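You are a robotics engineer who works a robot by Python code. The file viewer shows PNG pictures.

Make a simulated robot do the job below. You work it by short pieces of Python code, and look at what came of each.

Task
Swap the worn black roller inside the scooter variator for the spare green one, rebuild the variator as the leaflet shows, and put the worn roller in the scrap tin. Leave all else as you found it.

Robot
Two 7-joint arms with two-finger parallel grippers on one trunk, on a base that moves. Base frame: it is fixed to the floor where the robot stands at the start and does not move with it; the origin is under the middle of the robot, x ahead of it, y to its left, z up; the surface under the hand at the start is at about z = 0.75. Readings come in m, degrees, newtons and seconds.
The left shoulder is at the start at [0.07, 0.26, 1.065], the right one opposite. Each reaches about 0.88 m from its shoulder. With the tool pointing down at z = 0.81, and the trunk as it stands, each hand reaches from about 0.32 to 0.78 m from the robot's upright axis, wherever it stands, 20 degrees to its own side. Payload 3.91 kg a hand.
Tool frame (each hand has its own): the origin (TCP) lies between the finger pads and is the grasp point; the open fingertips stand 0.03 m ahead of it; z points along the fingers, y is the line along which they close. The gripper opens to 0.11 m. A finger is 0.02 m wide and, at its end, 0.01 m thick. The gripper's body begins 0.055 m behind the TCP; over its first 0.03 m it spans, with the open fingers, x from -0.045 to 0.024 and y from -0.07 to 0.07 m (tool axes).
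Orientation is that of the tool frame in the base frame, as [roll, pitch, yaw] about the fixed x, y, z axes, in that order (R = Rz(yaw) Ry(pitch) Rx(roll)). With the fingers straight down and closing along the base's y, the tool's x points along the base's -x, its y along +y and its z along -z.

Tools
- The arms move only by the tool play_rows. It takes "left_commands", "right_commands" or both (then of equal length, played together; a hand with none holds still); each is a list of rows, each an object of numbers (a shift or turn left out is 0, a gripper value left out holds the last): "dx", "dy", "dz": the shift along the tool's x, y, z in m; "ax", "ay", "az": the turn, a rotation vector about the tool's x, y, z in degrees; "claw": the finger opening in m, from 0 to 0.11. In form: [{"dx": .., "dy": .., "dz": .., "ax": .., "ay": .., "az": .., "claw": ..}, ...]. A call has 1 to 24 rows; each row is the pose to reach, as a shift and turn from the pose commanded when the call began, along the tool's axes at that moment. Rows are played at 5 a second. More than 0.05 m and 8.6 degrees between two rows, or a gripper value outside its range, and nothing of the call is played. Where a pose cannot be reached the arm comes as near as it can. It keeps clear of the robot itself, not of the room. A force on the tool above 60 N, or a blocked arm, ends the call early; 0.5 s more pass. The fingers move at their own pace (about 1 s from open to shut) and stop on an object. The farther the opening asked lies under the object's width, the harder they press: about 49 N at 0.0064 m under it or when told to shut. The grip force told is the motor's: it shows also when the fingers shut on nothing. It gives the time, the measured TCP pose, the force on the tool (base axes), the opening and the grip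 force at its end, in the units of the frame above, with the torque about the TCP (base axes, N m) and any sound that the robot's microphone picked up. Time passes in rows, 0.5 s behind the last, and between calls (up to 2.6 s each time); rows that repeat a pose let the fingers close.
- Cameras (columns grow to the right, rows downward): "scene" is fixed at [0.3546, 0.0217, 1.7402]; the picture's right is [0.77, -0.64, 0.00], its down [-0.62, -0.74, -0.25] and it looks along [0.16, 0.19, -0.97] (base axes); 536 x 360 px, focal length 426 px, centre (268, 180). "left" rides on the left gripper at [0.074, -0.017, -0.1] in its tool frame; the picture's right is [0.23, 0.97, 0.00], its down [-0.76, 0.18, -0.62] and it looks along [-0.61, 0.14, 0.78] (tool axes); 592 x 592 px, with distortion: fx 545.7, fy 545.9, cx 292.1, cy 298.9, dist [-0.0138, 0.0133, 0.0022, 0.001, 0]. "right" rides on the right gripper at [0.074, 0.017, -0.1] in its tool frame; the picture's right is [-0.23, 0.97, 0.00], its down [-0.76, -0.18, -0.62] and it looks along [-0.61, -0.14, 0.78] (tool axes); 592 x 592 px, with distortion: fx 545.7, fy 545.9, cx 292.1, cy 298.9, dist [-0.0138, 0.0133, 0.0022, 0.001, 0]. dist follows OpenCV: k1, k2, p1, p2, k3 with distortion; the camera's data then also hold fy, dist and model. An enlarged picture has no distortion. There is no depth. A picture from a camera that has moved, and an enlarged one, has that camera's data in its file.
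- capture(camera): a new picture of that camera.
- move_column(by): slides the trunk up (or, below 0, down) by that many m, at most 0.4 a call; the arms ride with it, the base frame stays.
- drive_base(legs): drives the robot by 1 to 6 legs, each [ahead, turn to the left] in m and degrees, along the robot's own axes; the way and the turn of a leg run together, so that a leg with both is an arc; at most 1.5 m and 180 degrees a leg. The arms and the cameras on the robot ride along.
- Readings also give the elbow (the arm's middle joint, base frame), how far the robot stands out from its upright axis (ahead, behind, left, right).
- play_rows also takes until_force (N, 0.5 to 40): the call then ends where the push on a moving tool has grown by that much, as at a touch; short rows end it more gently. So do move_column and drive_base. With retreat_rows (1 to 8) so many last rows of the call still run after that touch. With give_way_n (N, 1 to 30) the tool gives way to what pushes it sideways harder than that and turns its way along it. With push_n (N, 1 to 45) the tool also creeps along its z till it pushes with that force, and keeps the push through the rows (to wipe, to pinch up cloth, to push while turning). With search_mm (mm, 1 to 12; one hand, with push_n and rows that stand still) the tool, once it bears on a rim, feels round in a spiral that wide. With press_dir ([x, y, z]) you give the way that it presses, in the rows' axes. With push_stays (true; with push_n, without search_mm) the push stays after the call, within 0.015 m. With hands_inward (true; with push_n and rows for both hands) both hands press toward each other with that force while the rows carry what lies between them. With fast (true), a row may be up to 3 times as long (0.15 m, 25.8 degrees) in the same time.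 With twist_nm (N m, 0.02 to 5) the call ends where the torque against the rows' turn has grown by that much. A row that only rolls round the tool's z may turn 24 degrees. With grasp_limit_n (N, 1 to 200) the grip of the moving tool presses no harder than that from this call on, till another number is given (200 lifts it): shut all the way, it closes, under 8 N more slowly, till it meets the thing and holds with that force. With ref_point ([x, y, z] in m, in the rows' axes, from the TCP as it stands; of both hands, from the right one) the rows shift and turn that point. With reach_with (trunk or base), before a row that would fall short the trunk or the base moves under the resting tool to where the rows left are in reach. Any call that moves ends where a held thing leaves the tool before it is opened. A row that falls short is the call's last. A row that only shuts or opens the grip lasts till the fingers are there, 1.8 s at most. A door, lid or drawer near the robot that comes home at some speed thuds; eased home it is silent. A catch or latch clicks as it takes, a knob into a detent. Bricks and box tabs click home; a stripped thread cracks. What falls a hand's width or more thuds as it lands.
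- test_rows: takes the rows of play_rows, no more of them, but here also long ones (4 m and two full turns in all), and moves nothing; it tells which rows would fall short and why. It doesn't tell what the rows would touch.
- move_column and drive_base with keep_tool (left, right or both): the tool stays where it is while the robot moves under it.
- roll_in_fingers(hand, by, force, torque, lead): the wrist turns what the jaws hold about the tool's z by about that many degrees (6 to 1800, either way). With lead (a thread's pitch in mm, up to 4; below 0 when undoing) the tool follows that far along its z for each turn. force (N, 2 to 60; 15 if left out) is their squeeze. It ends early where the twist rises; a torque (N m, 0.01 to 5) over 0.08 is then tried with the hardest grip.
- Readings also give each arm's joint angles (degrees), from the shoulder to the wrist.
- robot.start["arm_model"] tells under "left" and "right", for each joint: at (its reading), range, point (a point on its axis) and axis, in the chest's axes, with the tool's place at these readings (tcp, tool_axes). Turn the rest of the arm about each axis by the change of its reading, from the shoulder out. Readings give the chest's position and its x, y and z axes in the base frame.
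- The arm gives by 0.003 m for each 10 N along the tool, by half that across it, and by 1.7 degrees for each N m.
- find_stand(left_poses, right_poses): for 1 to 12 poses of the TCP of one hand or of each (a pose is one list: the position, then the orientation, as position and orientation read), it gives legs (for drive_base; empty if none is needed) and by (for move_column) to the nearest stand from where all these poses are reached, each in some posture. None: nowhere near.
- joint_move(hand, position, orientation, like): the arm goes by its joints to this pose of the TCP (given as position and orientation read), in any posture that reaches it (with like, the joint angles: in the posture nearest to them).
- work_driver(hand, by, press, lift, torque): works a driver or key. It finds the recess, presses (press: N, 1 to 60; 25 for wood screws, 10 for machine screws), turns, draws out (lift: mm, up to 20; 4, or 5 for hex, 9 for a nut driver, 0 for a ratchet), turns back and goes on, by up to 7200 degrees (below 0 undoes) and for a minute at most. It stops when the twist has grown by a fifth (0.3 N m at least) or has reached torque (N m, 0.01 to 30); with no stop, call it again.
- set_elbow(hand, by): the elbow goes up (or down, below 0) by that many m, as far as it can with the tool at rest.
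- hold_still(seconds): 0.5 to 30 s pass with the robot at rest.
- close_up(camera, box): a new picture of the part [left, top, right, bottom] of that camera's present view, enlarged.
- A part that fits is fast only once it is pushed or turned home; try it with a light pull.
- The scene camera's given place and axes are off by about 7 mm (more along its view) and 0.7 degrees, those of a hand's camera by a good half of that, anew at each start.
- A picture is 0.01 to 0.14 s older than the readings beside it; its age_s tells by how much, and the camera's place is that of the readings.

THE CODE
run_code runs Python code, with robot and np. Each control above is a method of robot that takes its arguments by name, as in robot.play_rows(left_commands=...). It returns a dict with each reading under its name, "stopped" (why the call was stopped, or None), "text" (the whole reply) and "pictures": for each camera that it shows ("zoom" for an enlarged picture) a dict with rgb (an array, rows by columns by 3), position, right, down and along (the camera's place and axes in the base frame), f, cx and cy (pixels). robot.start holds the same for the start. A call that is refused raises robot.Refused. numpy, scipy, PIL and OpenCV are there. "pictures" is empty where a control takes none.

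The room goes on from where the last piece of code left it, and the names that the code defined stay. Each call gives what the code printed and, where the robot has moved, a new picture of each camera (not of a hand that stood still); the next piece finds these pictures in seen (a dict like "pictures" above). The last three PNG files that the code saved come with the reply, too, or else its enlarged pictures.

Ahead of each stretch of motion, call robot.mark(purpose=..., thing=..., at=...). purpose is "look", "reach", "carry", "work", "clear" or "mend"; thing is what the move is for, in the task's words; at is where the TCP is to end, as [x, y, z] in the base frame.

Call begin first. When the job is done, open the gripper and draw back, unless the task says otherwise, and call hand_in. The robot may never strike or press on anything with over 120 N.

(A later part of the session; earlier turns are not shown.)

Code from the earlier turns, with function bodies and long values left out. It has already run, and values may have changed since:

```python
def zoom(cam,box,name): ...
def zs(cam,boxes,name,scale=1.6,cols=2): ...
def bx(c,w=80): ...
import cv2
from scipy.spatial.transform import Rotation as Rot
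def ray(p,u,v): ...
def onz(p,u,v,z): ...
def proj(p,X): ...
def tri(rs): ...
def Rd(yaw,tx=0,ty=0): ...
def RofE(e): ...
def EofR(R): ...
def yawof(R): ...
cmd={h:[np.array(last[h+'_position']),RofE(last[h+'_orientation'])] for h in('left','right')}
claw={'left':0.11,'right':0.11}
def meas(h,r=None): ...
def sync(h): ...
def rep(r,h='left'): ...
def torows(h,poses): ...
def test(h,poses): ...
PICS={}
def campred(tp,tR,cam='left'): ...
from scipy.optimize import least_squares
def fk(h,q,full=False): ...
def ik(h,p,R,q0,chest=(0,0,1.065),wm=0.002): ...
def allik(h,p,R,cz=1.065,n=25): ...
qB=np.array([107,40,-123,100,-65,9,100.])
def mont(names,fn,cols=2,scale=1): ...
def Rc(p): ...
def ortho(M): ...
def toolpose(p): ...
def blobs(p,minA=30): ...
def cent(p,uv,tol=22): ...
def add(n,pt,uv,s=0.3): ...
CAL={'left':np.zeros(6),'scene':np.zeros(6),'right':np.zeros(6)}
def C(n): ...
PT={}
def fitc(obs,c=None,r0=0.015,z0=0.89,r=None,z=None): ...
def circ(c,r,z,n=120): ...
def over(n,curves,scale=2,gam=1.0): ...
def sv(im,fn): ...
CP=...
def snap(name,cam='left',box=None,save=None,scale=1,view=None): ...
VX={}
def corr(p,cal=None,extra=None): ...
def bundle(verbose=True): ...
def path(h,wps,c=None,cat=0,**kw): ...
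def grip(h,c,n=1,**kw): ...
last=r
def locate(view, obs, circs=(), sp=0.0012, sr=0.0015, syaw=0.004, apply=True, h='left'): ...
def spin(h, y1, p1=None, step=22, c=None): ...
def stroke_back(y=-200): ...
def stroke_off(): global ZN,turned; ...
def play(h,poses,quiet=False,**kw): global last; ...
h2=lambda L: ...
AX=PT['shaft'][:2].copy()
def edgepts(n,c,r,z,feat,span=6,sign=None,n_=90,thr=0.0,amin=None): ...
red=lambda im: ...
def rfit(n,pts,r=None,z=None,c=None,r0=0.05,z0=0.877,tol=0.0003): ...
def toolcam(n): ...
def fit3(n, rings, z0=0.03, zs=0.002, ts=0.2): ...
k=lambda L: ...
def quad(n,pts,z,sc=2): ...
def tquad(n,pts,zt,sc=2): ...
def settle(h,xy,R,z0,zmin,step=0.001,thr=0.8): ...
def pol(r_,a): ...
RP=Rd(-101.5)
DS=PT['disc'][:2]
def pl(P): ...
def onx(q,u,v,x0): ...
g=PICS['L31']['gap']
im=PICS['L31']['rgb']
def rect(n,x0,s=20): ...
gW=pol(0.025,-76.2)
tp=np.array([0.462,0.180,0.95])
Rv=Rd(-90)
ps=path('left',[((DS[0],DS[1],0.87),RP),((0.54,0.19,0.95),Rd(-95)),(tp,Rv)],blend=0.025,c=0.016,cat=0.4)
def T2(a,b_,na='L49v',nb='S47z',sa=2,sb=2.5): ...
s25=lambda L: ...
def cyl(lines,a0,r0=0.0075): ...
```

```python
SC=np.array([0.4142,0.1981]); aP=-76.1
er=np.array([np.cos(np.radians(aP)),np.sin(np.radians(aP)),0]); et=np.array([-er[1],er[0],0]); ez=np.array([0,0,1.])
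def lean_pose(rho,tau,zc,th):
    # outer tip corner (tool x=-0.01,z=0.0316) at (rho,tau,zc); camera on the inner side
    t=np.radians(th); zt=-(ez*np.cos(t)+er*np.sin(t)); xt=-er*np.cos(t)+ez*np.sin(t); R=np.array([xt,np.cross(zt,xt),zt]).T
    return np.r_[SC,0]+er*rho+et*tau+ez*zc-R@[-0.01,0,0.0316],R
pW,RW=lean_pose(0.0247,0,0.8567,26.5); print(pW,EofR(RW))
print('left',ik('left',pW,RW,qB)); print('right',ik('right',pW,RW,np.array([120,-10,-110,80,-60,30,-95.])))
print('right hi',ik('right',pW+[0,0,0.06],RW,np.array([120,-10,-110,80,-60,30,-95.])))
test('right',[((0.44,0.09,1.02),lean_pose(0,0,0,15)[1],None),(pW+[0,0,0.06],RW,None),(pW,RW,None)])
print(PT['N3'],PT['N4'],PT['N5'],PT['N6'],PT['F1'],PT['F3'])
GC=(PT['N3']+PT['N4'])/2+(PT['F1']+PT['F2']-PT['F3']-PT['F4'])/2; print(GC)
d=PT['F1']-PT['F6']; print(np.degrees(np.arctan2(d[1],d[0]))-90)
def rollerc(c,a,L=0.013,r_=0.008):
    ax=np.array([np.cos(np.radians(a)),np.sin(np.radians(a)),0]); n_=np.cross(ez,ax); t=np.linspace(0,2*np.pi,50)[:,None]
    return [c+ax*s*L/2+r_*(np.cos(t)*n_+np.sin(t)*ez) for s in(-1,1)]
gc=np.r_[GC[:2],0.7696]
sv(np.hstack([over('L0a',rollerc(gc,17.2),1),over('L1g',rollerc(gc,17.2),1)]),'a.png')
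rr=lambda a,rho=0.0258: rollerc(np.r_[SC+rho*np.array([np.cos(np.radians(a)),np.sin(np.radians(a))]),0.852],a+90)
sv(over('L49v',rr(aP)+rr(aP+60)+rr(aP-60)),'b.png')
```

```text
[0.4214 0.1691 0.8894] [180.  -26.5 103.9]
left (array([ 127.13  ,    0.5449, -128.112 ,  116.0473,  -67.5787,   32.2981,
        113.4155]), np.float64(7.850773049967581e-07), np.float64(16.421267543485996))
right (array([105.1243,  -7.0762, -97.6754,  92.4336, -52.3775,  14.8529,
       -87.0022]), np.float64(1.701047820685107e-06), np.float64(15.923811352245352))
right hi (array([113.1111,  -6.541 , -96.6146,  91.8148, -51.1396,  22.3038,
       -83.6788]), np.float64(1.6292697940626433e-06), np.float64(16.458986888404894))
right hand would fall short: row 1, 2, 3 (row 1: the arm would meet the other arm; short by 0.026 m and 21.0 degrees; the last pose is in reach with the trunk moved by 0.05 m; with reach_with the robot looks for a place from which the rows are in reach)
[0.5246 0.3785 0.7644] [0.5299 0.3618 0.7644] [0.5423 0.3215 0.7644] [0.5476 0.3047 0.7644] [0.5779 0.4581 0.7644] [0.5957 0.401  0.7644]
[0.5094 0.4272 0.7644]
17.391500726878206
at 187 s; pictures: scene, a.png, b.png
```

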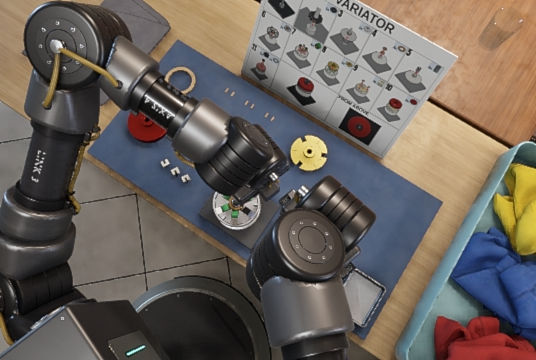

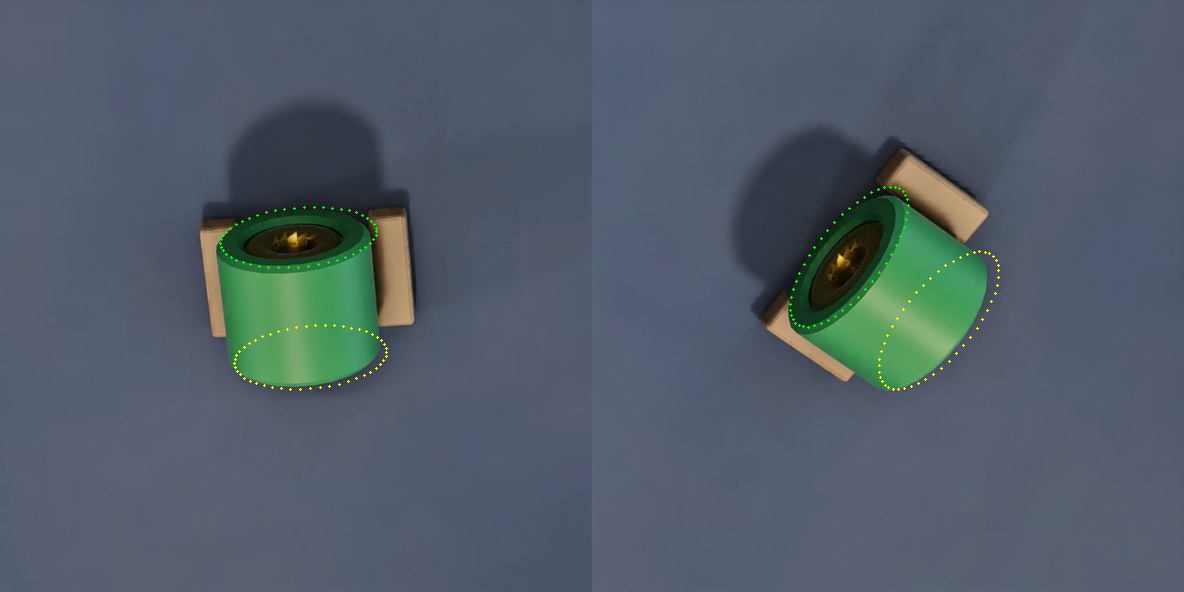

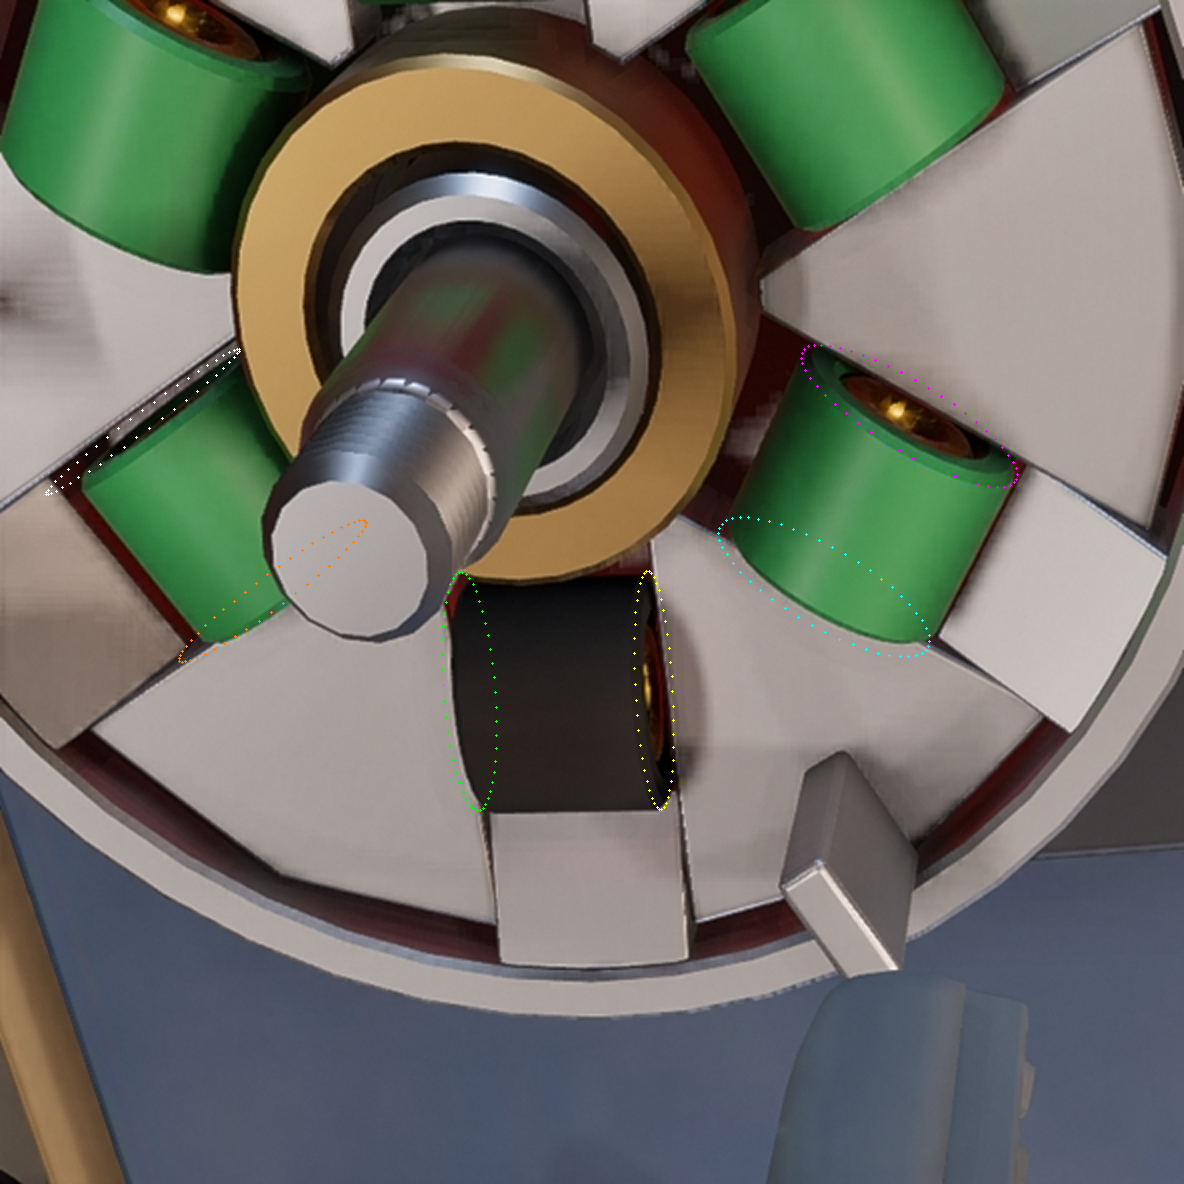

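```python
cmd['right']=[np.array([0.4555,0.0363,1.0928]),Rd(0)]
snap('R0f1','right',[0,220,148,368]); snap('R0f2','right',[444,130,592,278]); snap('R0','right')
def play2(pl_,pr_,**kw):
    global last
    n=max(len(pl_),len(pr_)); pl_=pl_+[pl_[-1]]*(n-len(pl_)); pr_=pr_+[pr_[-1]]*(n-len(pr_))
    a=dict(left_commands=torows('left',pl_),right_commands=torows('right',pr_))
    tt=robot.test_rows(**a)['text']; print(tt); assert 'every row' in tt
    r=robot.play_rows(**a,**kw); last=r
    for h,ps in(('left',pl_),('right',pr_)):
        for p,R,c in ps:
            if c is not None: claw[h]=c
        if r['stopped']: sync(h)
        else: cmd[h]=[np.array(ps[-1][0]),ps[-1][1]]
        rep(r,h)
    return r
RG=Rd(-72.7); gG=np.array([0.5094,0.4268])+RG[:2,0]*0.006
pl_=path('left',[((0.485,0.32,0.94),Rd(-80)),((gG[0],gG[1],0.87),RG),((gG[0],gG[1],0.820),RG)],c=0.023,cat=0.3,blend=0.03)
pH=pW-0.06*RW[:,2]
pr_=[(cmd['right'][0],cmd['right'][1],None)]*2+path('right',[(pH,RW)],c=0.0150,cat=0.0)
print(pH,len(pl_),len(pr_))
robot.mark(purpose='reach',thing='spare green roller (left hand), worn black roller (right hand)',at=[gG[0],gG[1],0.805])
r=play2(pl_,pr_)
snap('L50'); snap('L50g','left',[225,110,365,250],save='a.png',scale=2); snap('R1','right')
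mont(['R0f1','R0f2'],'b.png')
```

```text
[0.4278 0.1431 0.9431] 12 16
every row is in reach
t 190.3 stop None | p [0.5089 0.4322 0.8184] yaw -72.9 z [-0.0005  0.0017 -1.    ] F [-0.2, -0.5, -0.6] T [0.02, -0.01, -0.01] gap 0.0225 gf 0.0 q [116.1, 50.9, -129.6, 99.4, -68.9, 12.8, 62.3]
    ["left joints allow a turn about the tool's z of: [230.0, -110.0]", "right joints allow a turn about the tool's z of: [260.0, -100.0]"]
t 190.3 stop None | p [0.4273 0.1428 0.9427] yaw -76.0 z [-0.1046  0.4338 -0.8949] F [-1.3, 0.7, -0.1] T [-0.03, -0.02, -0.01] gap 0.0149 gf 0.1 q [110.7, -2.5, -94.5, 95.2, -54.4, 20.3, -85.9]
    ["left joints allow a turn about the tool's z of: [230.0, -110.0]", "right joints allow a turn about the tool's z of: [260.0, -100.0]"]
at 190 s; pictures: scene, right, left, a.png, b.png
```

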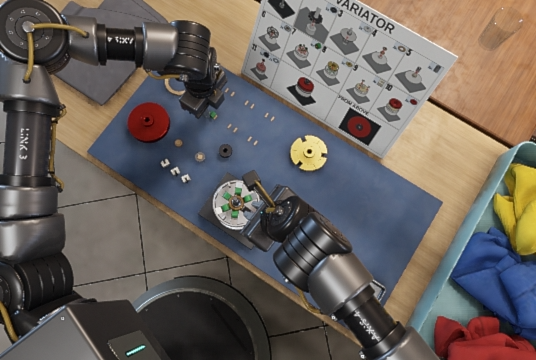

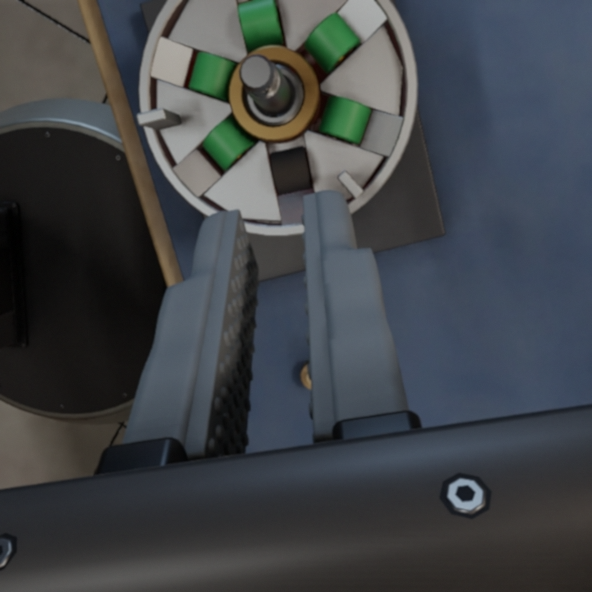

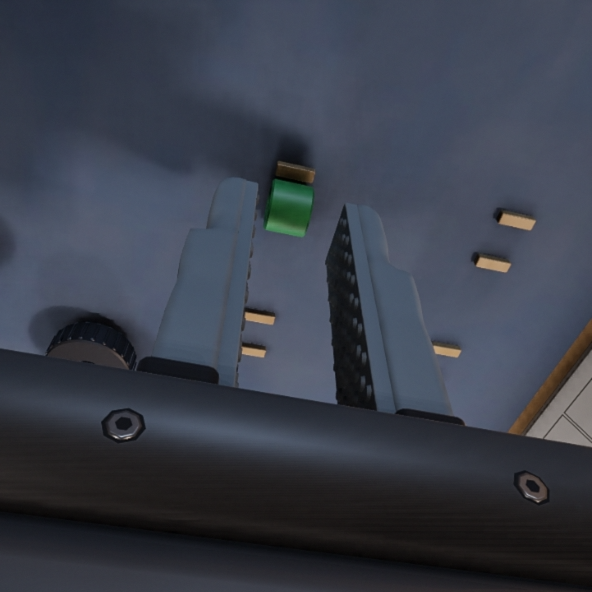

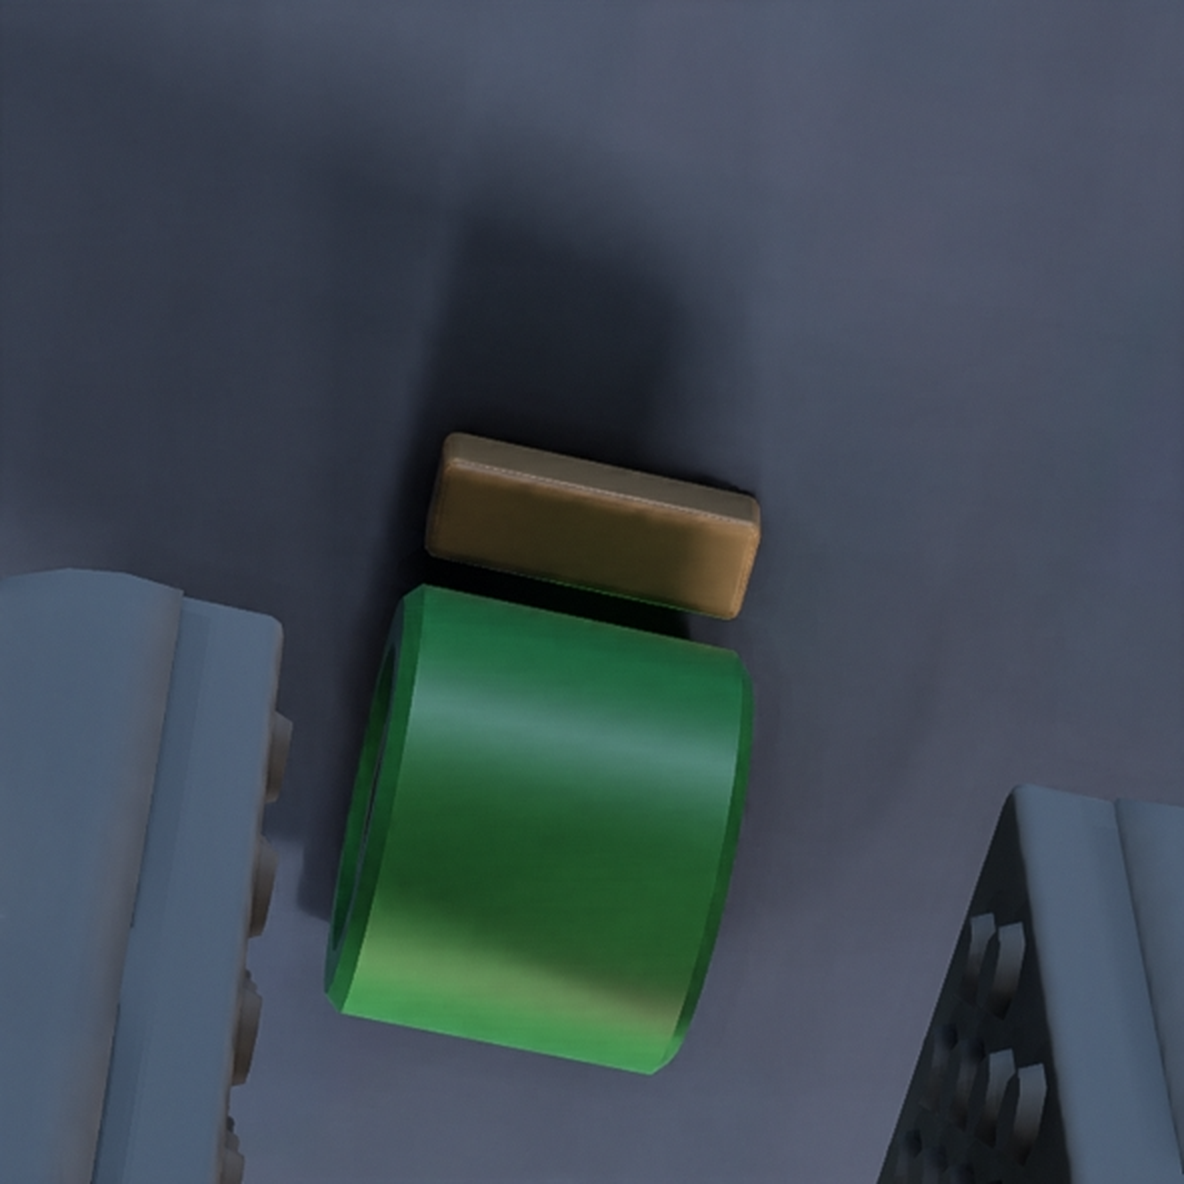

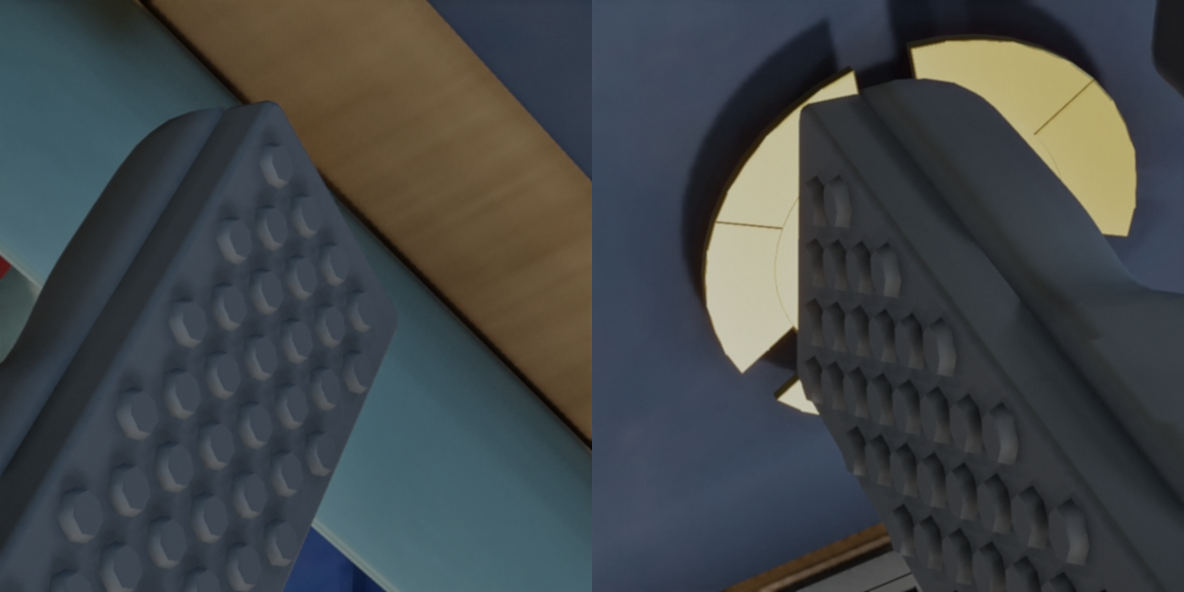

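```python
snap('L50r','left',[455,190,555,290]); bb=blobs(PICS['L50r']); print(bb)
snap('L50q','left',[210,285,310,385]); b2=blobs(PICS['L50q']); print(b2)
PT['N1']=PT['N3']+(PT['F1']-PT['F3'])
x=locate('L50',[('L50r',PT['F1'],bb[0][0]),('L50r',PT['F2'],bb[1][0]),('L50g',PT['N1'],(594/2,541/2))],sp=0.001,sr=0.002,apply=False)
def fitroller(n,sil,ends,c0,a0,r_=None,zc=None):
    # sil: silhouette points; ends: (side,(u,v)) on the cylinder's edge circles
    q=C(n)
    def f(x):
        c=x[:3]; a=x[3]; rr=x[4]; hl=x[5]; ax=np.array([np.cos(a),np.sin(a),0]); res=[]
        for u,v in sil:
            o,d=ray(q,u,v); m=np.cross(d,ax); m/=np.linalg.norm(m); res.append((abs((c-o)@m)-rr)/0.00005)
        for s_,(u,v) in ends:
            o,d=ray(q,u,v); w=o-c; wp=w-ax*(w@ax); dp=d-ax*(d@ax); A=dp@dp;B=wp@dp;Cc=wp@wp-rr*rr; t=(-B-np.sqrt(max(B*B-A*Cc,0)))/A
            res.append(((w+t*d)@ax-s_*hl)/0.00005)
        if zc is not None: res.append((c[2]-(zc+rr))/0.0001)
        if r_ is not None: res.append((rr-r_)/0.00002)
        return res
    s=least_squares(f,np.r_[c0,np.radians(a0),0.008,0.006],x_scale=0.001); print('roller',s.x[:3],'ang %.1f r %.2f halflen %.2f cost %.1f'%(np.degrees(s.x[3]),s.x[4]*1000,s.x[5]*1000,s.cost)); return s.x
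gx=fitroller('L50g',h2([(425,584),(735,650),(345,1014),(652,1075)]),[(-1,(412/2,700/2)),(-1,(378/2,880/2)),(1,(735/2,780/2)),(1,(703/2,950/2))],gc,17.3,zc=0.7616)
snap('R1v','right',[180,20,400,240],save='a.png',scale=2); snap('R1f','right',[200,160,340,300],save='b.png',scale=2)
```

```text
[([369.0, 190.3], 11776), ([227.2, 444.3], 10033)]
[([294.1, 198.5], 7678), ([257.8, 397.2], 5573)]
locate L50 [ 0.89 -0.8  -2.04 -0.33  0.57 -3.08] sd [0.19 0.2  0.36 1.97 1.92 1.99] cost 3.8 -> [0.5085 0.4317 0.818 ]
roller [0.5096 0.4265 0.7695] ang 17.8 r 7.94 halflen 5.91 cost 0.7
at 190 s; pictures: a.png, b.png
```

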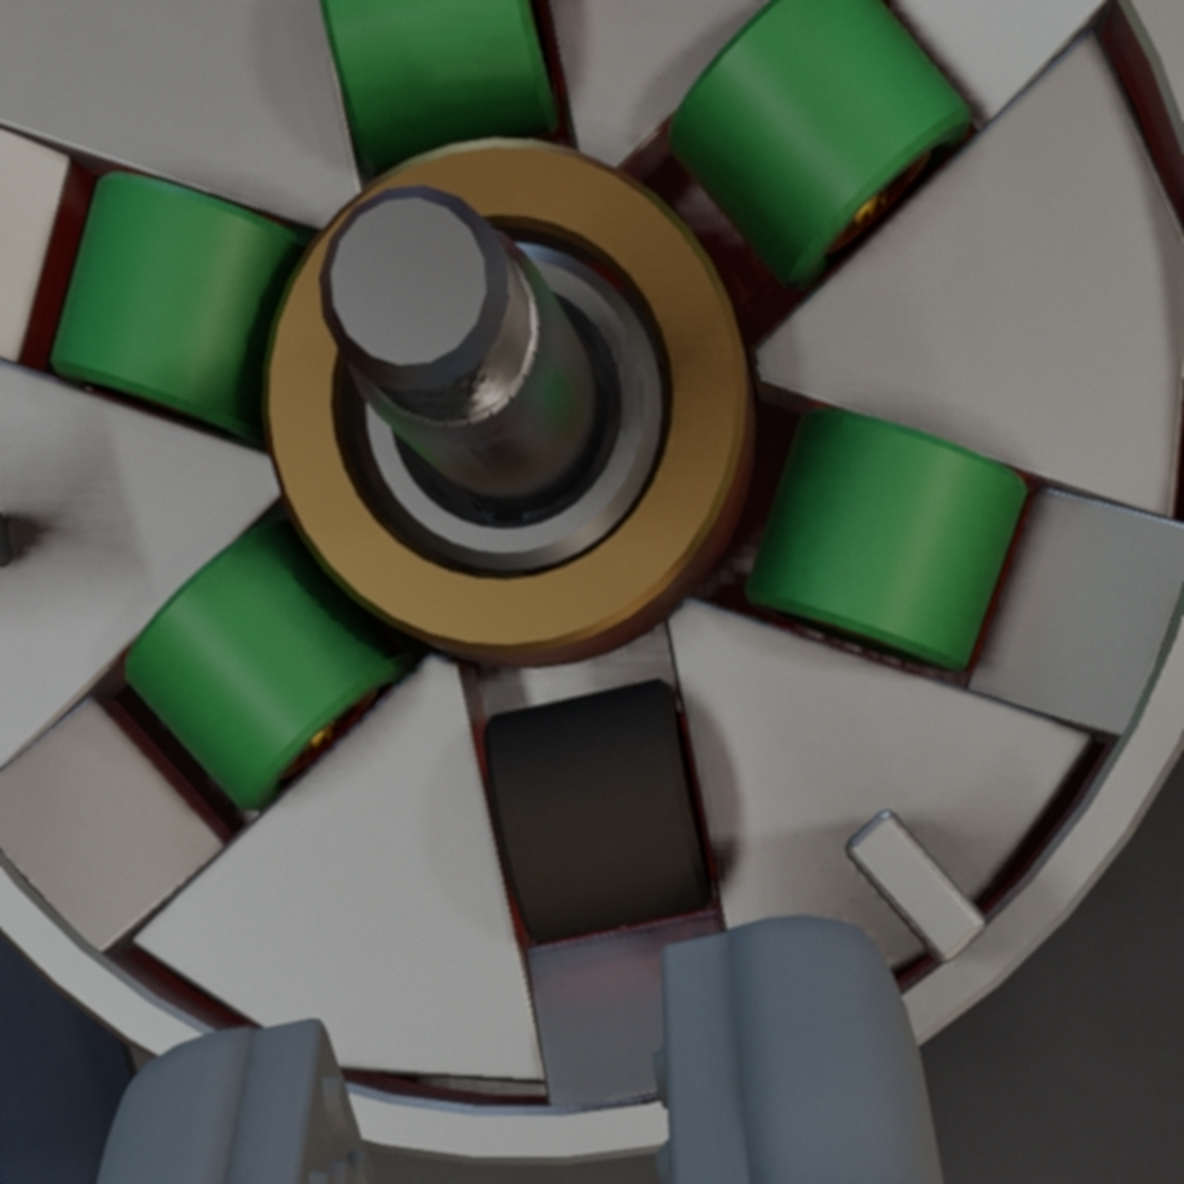

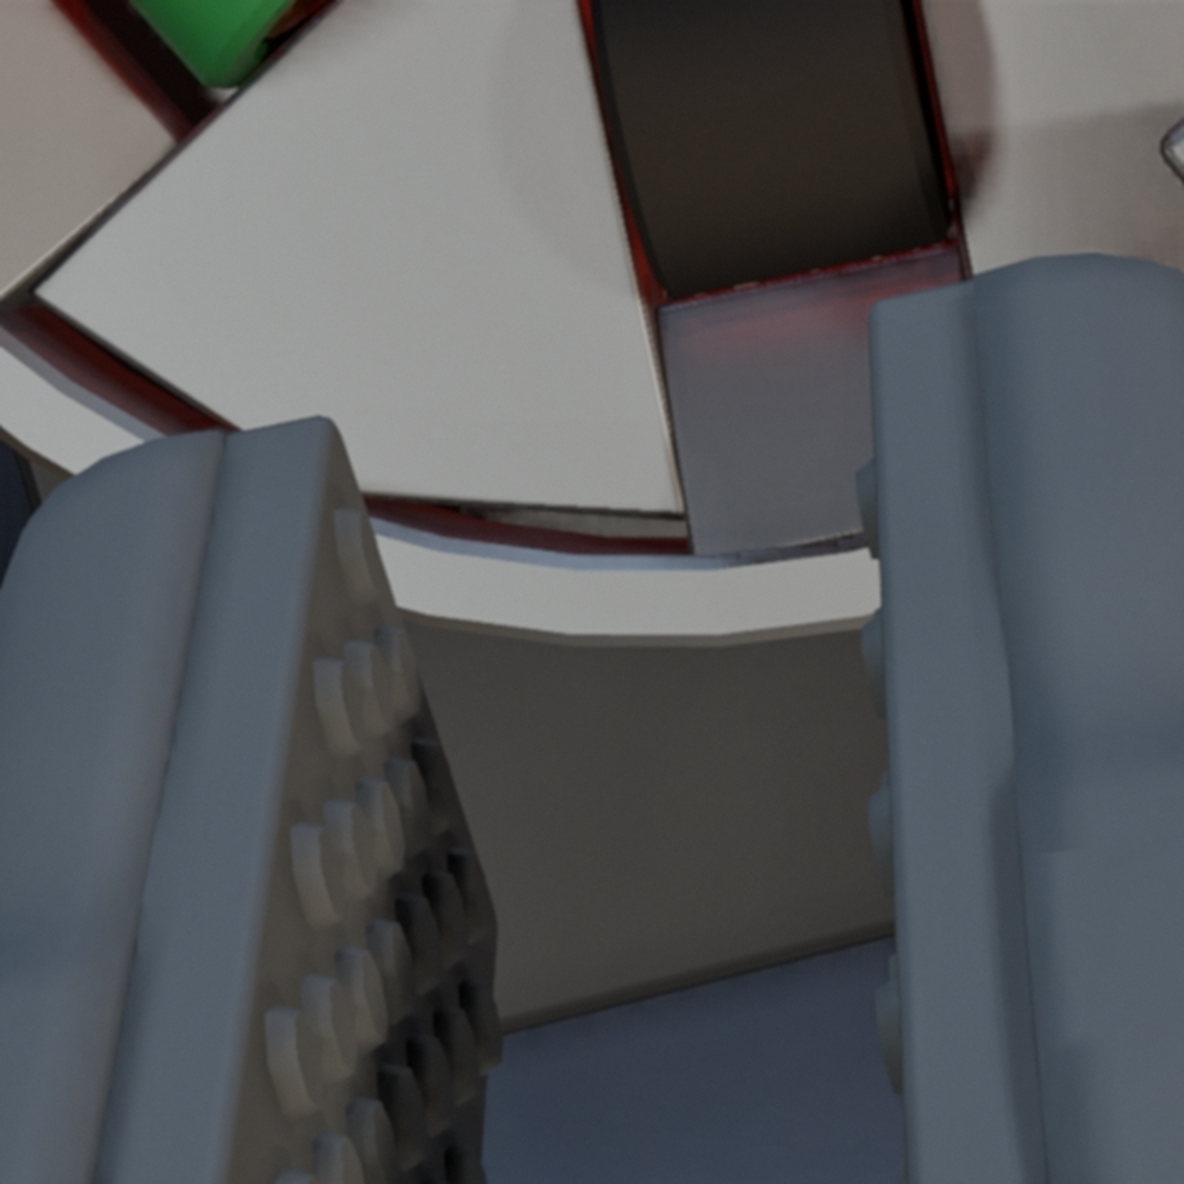

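```python
GRN=gx[:3].copy(); BL50=x[:3].copy()
KP={}
for nm,a,b_ in [('w2',(494,921),(900,765)),('w3',(1040,715),(1082,178)),('pin',(781,887),(968,345)),('pif',(820,862),(972,301))]: KP[nm]=T2(a,b_)[0]
KP['w4']=onz(C('L49v'),94/2,727/2,0.851); KP['w5']=onz(C('L49v'),1148/2,528/2,0.851); KP['w6']=onz(C('L49v'),1143/2,22/2,0.851)
KP['pof']=onz(C('L49v'),900/2,968/2,0.871)
KP['bc']=tri([ray(C('L49'),337,153),ray(C('L27'),408,243),ray(C('L2'),453,137),ray(C('L3b'),320,287)]); print(KP['bc']); KP['bc']=KP['bc'][0]
snap('R1b','right',[395,185,495,285]); snap('R1p','right',[120,70,220,170])
RF=[('R0f1',1,-1,276,99),('R0f1',-1,-1,399,322),('R0f2',1,1,207,108),('R0f2',-1,1,207,385),('R1f',1,-1,331/2,412/2),('R1f',-1,-1,497/2,920/2),('R1f',1,1,870/2,305/2)]
RO=[('R1v',PT['shaft'],411/2,281/2),('R1v',KP['w2'],545/2,1080/2),('R1v',KP['w3'],1091/2,737/2),('R1v',KP['pin'],846/2,848/2),('R1v',KP['pif'],888/2,809/2),('R1v',KP['pof'],986/2,925/2),('R1v',KP['w4'],135/2,942/2),('R1v',KP['w5'],1172/2,512/2),('R1v',KP['w6'],1095/2,28/2),('R1',KP['bc'],444,235)]
RCI=[('R1v',SC,0.0151,0.8604,h2([(272,400),(500,148),(740,400),(510,643),(340,565),(680,560),(670,215)]))]
def calR():
    views=sorted({PICS[o[0]]['view'] for o in RO})
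    def f(x,show=False):
        c=x[:6]; V=x[6:].reshape(-1,6); res=[]
        for n,sx,sy,u,v in RF:
            p=PICS[n]; tp,tR=CP[p['view']]
            e=(proj(corr(p,c,np.zeros(6)),tp+tR@[sx*0.00976,sy*(p['gap']/2+0.0007),0.0303])[0]-[u,v])/(p['f']/545.7); res+=list(e/0.6)
            if show: print(n,e.round(2))
        for n,P,u,v in RO:
            p=PICS[n]; e=(proj(corr(p,c,V[views.index(p['view'])]),P)[0]-[u,v])/(p['f']/545.7); res+=list(e/0.6)
            if show: print(n,e.round(2))
        for n,cc,rr,zz,pts in RCI:
            q=corr(PICS[n],c,V[views.index(PICS[n]['view'])]); res+=[(np.linalg.norm(onz(q,u,v,zz)[:2]-cc)-rr)/0.0002 for u,v in pts]
        return np.r_[res,c/([0.003]*3+[0.007]*3),(V/([0.001]*3+[0.003]*3)).ravel()]
    s=least_squares(f,np.zeros(6+6*len(views)),x_scale=0.001); f(s.x,True); sd=np.sqrt(np.diag(np.linalg.inv(s.jac.T@s.jac)))
    CAL['right']=s.x[:6]; print('cal',s.x[:6]*1000,sd[:6]*1000,'cost',s.cost)
    for v,e,d in zip(views,s.x[6:].reshape(-1,6),sd[6:].reshape(-1,6)): VX[v]=e; print(v,(e*1000).round(2),(d*1000).round(2))
calR()
def pk(P): d=np.array(P)-np.r_[SC,0]; return np.round([d@er*1000,d@et*1000,P[2]*1000],1)
for k_ in('pin','pif','pof'): print(k_,pk(KP[k_]))
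for uv in [(490,716),(665,680),(712,905),(535,942)]: print(pk(onz(C('R1v'),uv[0]/2,uv[1]/2,0.852)))
```

```text
(array([0.4926, 0.1486, 0.7799]), [0.0005196396226584948, 0.0006157766048392543, 0.00036749745419054856, 0.0009120317303374498])
R0f1 [-0.61 -0.63]
R0f1 [-0.06 -0.38]
R0f2 [0.26 0.15]
R0f2 [-0.38 -0.17]
R1f [ 0.74 -0.1 ]
R1f [0.47 1.19]
R1f [-0.41 -0.15]
R1v [ 0.32 -1.65]
R1v [-0.87  0.66]
R1v [-0.44  1.16]
R1v [ 0.53 -0.21]
R1v [-0.2   0.34]
R1v [ 0.08 -1.11]
R1v [-0.24 -0.05]
R1v [-0.31  2.02]
R1v [0.02 1.36]
R1 [ 1.92 -3.77]
cal [ 1.9697 -3.3607  5.8443 10.2286 11.6183 -3.7856] [0.4326 0.4648 0.2009 3.2112 2.7243 1.3802] cost 60.285754756687794
R1 [-0.26 -1.29 -2.05  1.79 -2.71  6.02] [0.2  0.18 0.4  2.68 2.51 1.88]
pin [ 32.   16.8 871.1]
pif [ 30.3  19.5 871. ]
pof [ 38.   24.4 871. ]
[ 18.4  -5.8 852. ]
[ 18.5   6.4 852. ]
[ 33.8   6.8 852. ]
[ 34.   -5.8 852. ]
at 190 s; pictures: 297_zoom.png, 298_zoom.png
```

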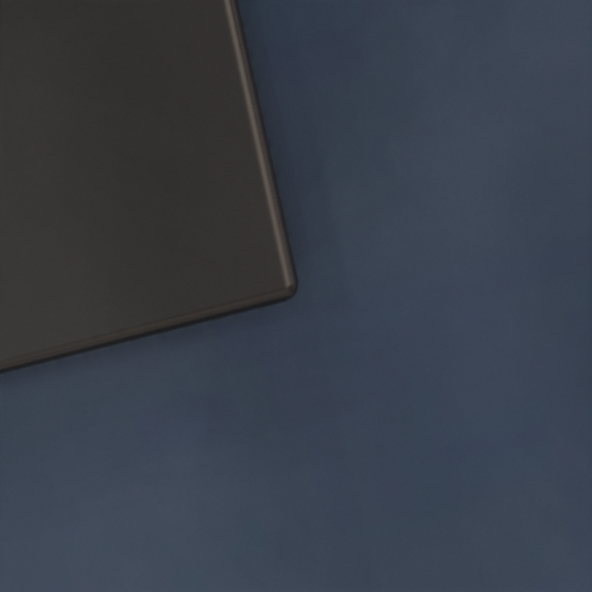

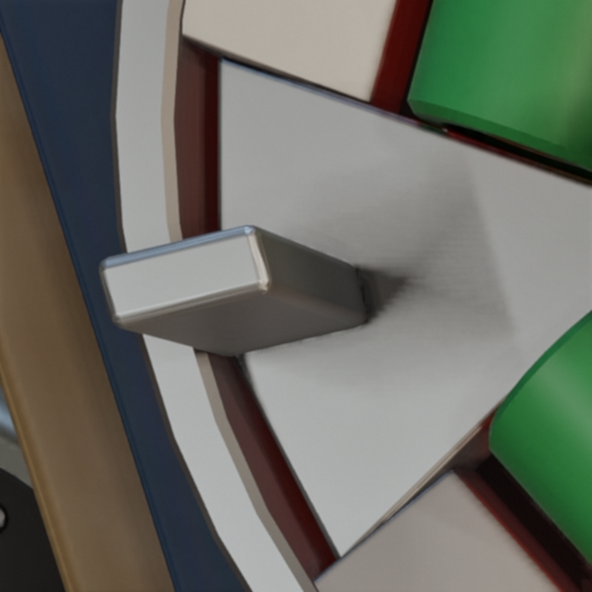

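```python
RO=[o for o in RO if o[0]!='R1']; calR()
for uv in [(490,716),(665,680),(712,905),(535,942)]: print(pk(onz(C('R1v'),uv[0]/2,uv[1]/2,0.852)))
def tips(view,h='right',gap=None):
    tp,tR=CP[view]; e=VX[view]; tp=tp+e[:3]; tR=Rot.from_rotvec(e[3:]).as_matrix()@tR; g=(gap or last[h+'_finger_gap'])/2
    for sx in(-1,1): print('corner x%+d'%sx,[pk(tp+tR@[sx*0.01,sy*g,0.0316]).tolist() for sy in(-1,1)])
    return tp,tR
tips('R1')
pW,RW=lean_pose(0.0245,0.0003,0.8567,26.5)
e=VX['R1']; RWc=Rot.from_rotvec([0,0,-e[5]*0.7]).as_matrix()@RW
# come down a little inside the line, so that the outer edge stays clear of the post
tg=pW-0.012*RW[:,2]-er*0.001-e[:3]
robot.mark(purpose='reach',thing='worn black roller',at=pW.tolist())
r=play('right',path('right',[(tg,RWc)],v=0.014))
snap('R2','right'); snap('R2v','right',[200,100,400,300],save='a.png',scale=2)
```

```text
R0f1 [-0.55 -0.34]
R0f1 [ 0.31 -0.59]
R0f2 [0.39 0.1 ]
R0f2 [-0.26 -0.44]
R1f [0.45 0.13]
R1f [0.43 1.01]
R1f [-0.7   0.03]
R1v [-0.42  0.27]
R1v [-0.14  0.06]
R1v [-0.12  0.18]
R1v [ 0.7  -0.25]
R1v [-0.07  0.27]
R1v [ 0.28 -1.29]
R1v [ 0.56 -0.24]
R1v [-0.1  0.9]
R1v [-0.08 -0.09]
cal [ 2.3839 -4.8108  5.7146  0.1827  8.8866 -2.5588] [0.4683 0.503  0.2027 3.4864 2.9575 1.4147] cost 16.717126980265974
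R1 [-0.25 -0.61 -1.46 -1.19 -0.82  2.48] [0.22 0.2  0.41 2.7  2.58 1.92]
[ 18.5  -6.  852. ]
[ 18.6   6.3 852. ]
[ 34.    6.6 852. ]
[ 34.1  -6.  852. ]
corner x-1 [[52.1, -7.8, 908.9], [52.0, 7.1, 908.9]]
corner x+1 [[34.2, -7.9, 917.8], [34.1, 7.0, 917.8]]
t 191.8 stop None | p [0.423  0.1658 0.9008] yaw -75.8 z [-0.104   0.4323 -0.8957] F [0.3, 0.5, -1.4] T [0.04, 0.01, 0.03] gap 0.0149 gf 0.1 q [106.8, -6.3, -97.0, 93.1, -52.6, 16.1, -86.6]
    ["right joints allow a turn about the tool's z of: [270.0, -100.0]"]
at 192 s; pictures: scene, right, a.png
```

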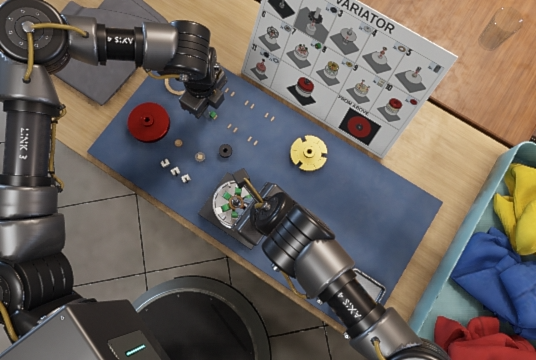

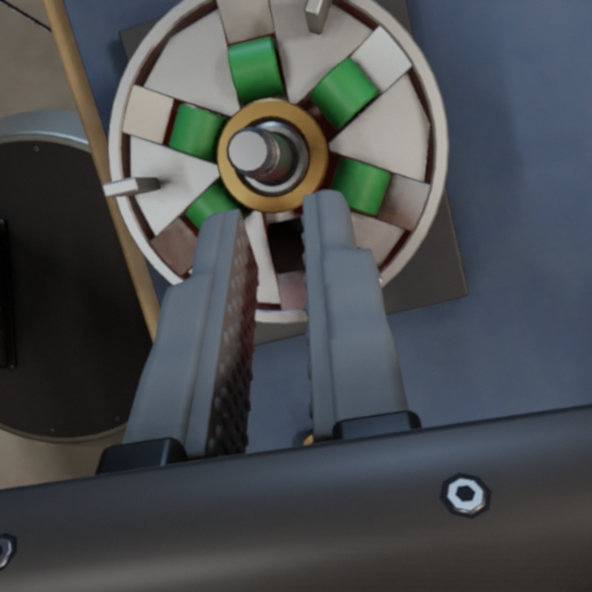

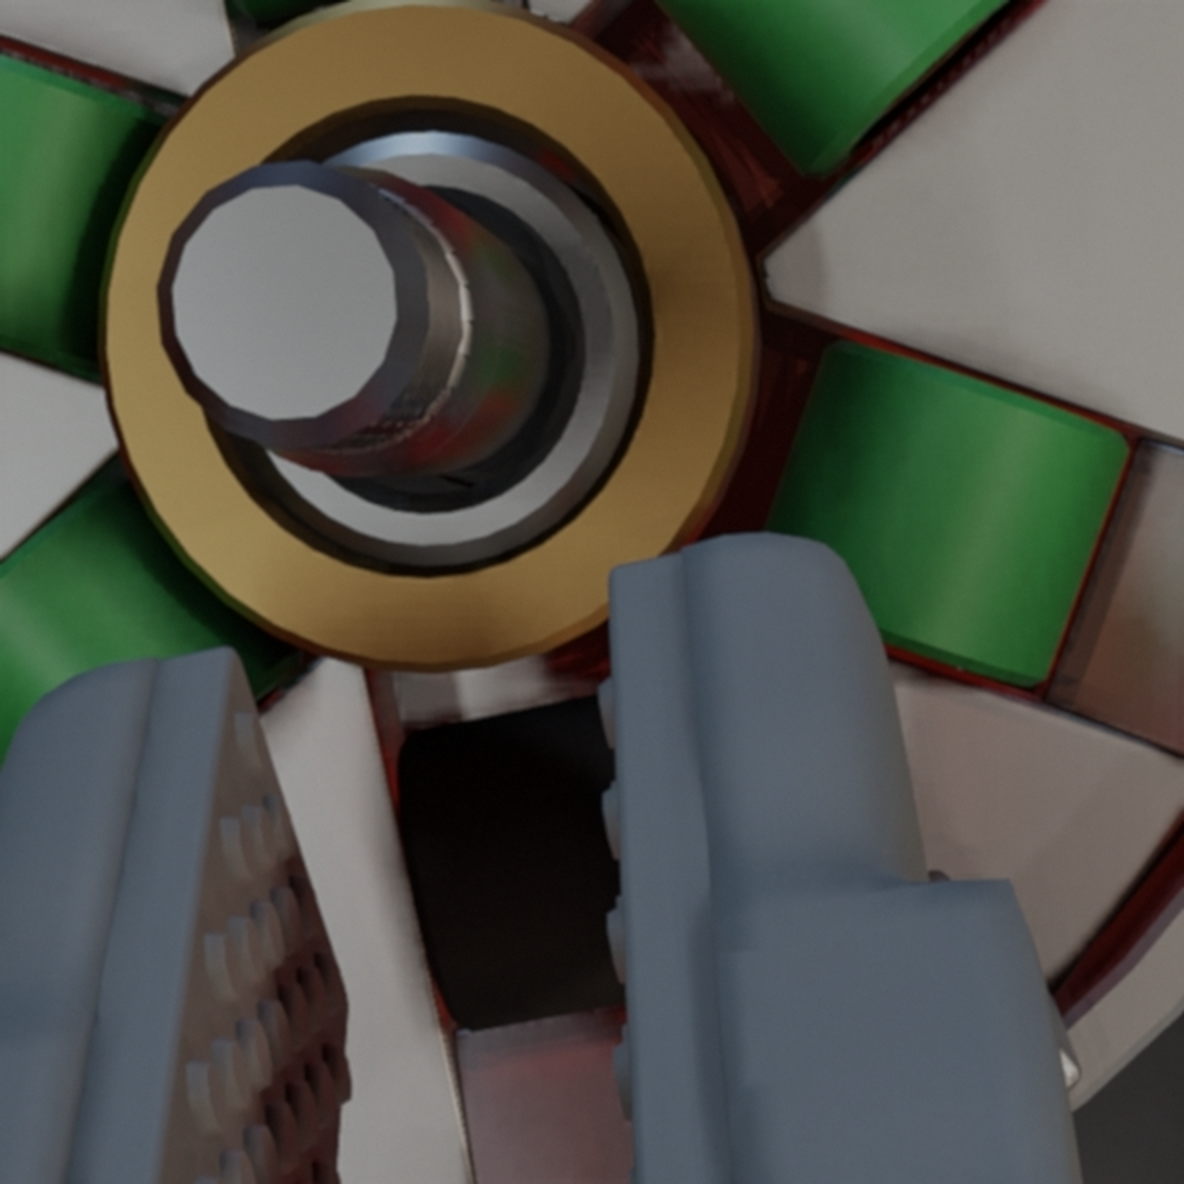

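```python
snap('R2a','right',[320,30,450,250]); snap('R2b','right',[95,140,215,260]); snap('R2c','right',[225,230,325,330])
print([ (k_,proj(C('R2a'),KP[k_]).round()) for k_ in('w3','w5','w6')],proj(C('R2c'),KP['w2']).round())
mont(['R2a','R2b','R2c'],'a.png',cols=3)
```

```text
[('w3', array([[340., 544.]])), ('w5', array([[389., 414.]])), ('w6', array([[343., 123.]]))] [[317. 448.]]
at 192 s; pictures: a.png
```

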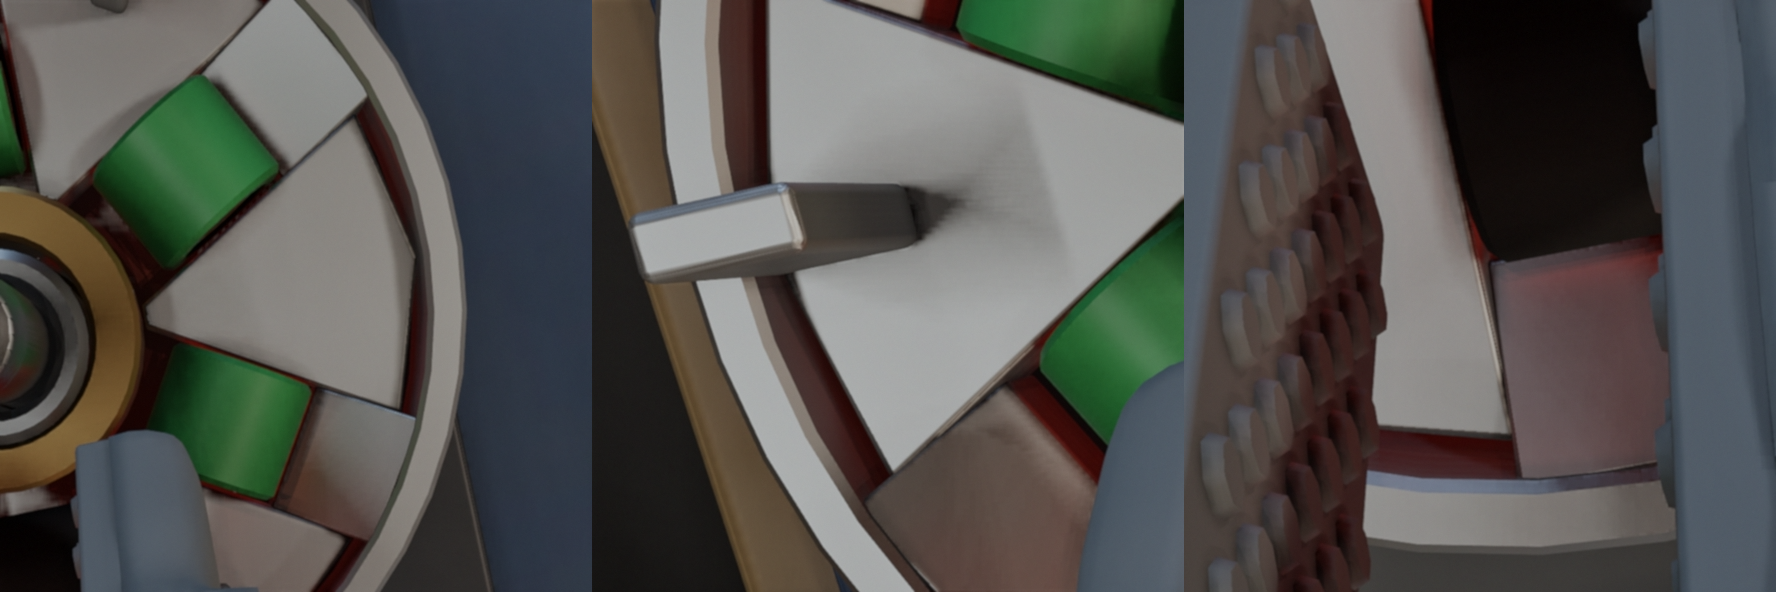

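```python
KP['w7']=onz(C('R1p'),340,557,0.851); KP['pc1']=onz(C('R1p'),251,225,0.871); KP['pc2']=onz(C('R1p'),115,324,0.871)
RO+=[('R2v',PT['shaft'],286/2,302/2),('R2a',KP['w3'],346,540),('R2a',KP['w5'],402,407),('R2a',KP['w6'],355,116),('R2c',KP['w2'],324,434),('R2b',KP['w7'],300,473),('R2b',KP['pc1'],193,183),('R2b',KP['pc2'],55,283)]
RCI+=[('R2v',SC,0.0151,0.8604,h2([(110,330),(430,8),(740,330),(430,660),(205,565),(640,95),(205,105)]))]
calR(); tp,tR=tips('R2')
for uv in [(400,742),(460,1030)]: print(pk(onz(C('R2v'),uv[0]/2,uv[1]/2,0.852)))
print(tR.T@er,tR.T@et)
```

```text
R0f1 [-0.61 -0.51]
R0f1 [ 0.17 -0.65]
R0f2 [0.45 0.22]
R0f2 [-0.28 -0.31]
R1f [0.54 0.06]
R1f [0.43 1.01]
R1f [-0.58 -0.  ]
R1v [-0.33  0.16]
R1v [-0.18  0.08]
R1v [-0.14  0.22]
R1v [ 0.71 -0.26]
R1v [-0.06  0.26]
R1v [ 0.29 -1.3 ]
R1v [ 0.51 -0.23]
R1v [-0.12  0.94]
R1v [-0.09 -0.03]
R2v [-0.33  0.24]
R2a [ 0.7  -0.37]
R2a [-1.31  0.53]
R2a [-0.37 -0.2 ]
R2c [0.9  0.27]
R2b [ 0.18 -0.09]
R2b [-0.02  0.22]
R2b [-0.18 -0.25]
cal [ 2.2075 -4.6172  5.739   1.5041 10.0725 -3.1413] [0.3741 0.3822 0.1951 2.6312 2.3539 1.2715] cost 25.54435117663423
R1 [-0.25 -0.62 -1.47 -1.92 -0.34  1.94] [0.21 0.2  0.41 2.49 2.46 1.89]
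R2 [-0.81 -0.9  -0.38  0.95 -0.84  3.96] [0.13 0.11 0.29 2.47 2.39 1.67]
corner x-1 [[29.0, -7.7, 868.5], [29.0, 7.2, 868.5]]
corner x+1 [[11.1, -7.8, 877.5], [11.1, 7.1, 877.5]]
[ 18.8  -6.3 852. ]
[ 34.   -6.3 852. ]
[-0.8946 -0.0022 -0.4468] [-0.0025  1.     -0.0001]
at 192 s; pictures: none, as the robot has not moved
```

```python
RWc=cmd['right'][1]; p0=cmd['right'][0].copy()
def rat(rho,tau,z): return p0+er*(rho-29.0)/1000+et*(tau+0.28)/1000+ez*(z-868.5)/1000
r=play('right',[(rat(*a),RWc,None) for a in [(28.2,0.1,867),(26.6,0.1,863.5),(25.4,0.1,860.5),(24.9,0.1,858.7),(24.9,0.1,858.7),(24.9,0.1,858.7)]]); print(r['right_mean force'])
snap('R3','right'); snap('R3v','right',[200,120,400,320],save='a.png',scale=2); snap('R3a','right',[320,40,470,280]); snap('R3b','right',[80,160,200,280]); snap('R3c','right',[225,250,325,350])
mont(['R3a','R3b','R3c'],'b.png',cols=3)
```

```text
t 193.1 stop None | p [0.4228 0.1689 0.8922] yaw -75.9 z [-0.1036  0.434  -0.8949] F [1.2, -0.5, -0.1] T [0.0, 0.03, 0.0] gap 0.0149 gf 0.0 q [105.8, -7.0, -97.7, 92.5, -52.2, 15.3, -86.9]
    ["right joints allow a turn about the tool's z of: [270.0, -100.0]"]
[-0.34, 0.29, -0.06]
at 193 s; pictures: scene, right, a.png, b.png
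```

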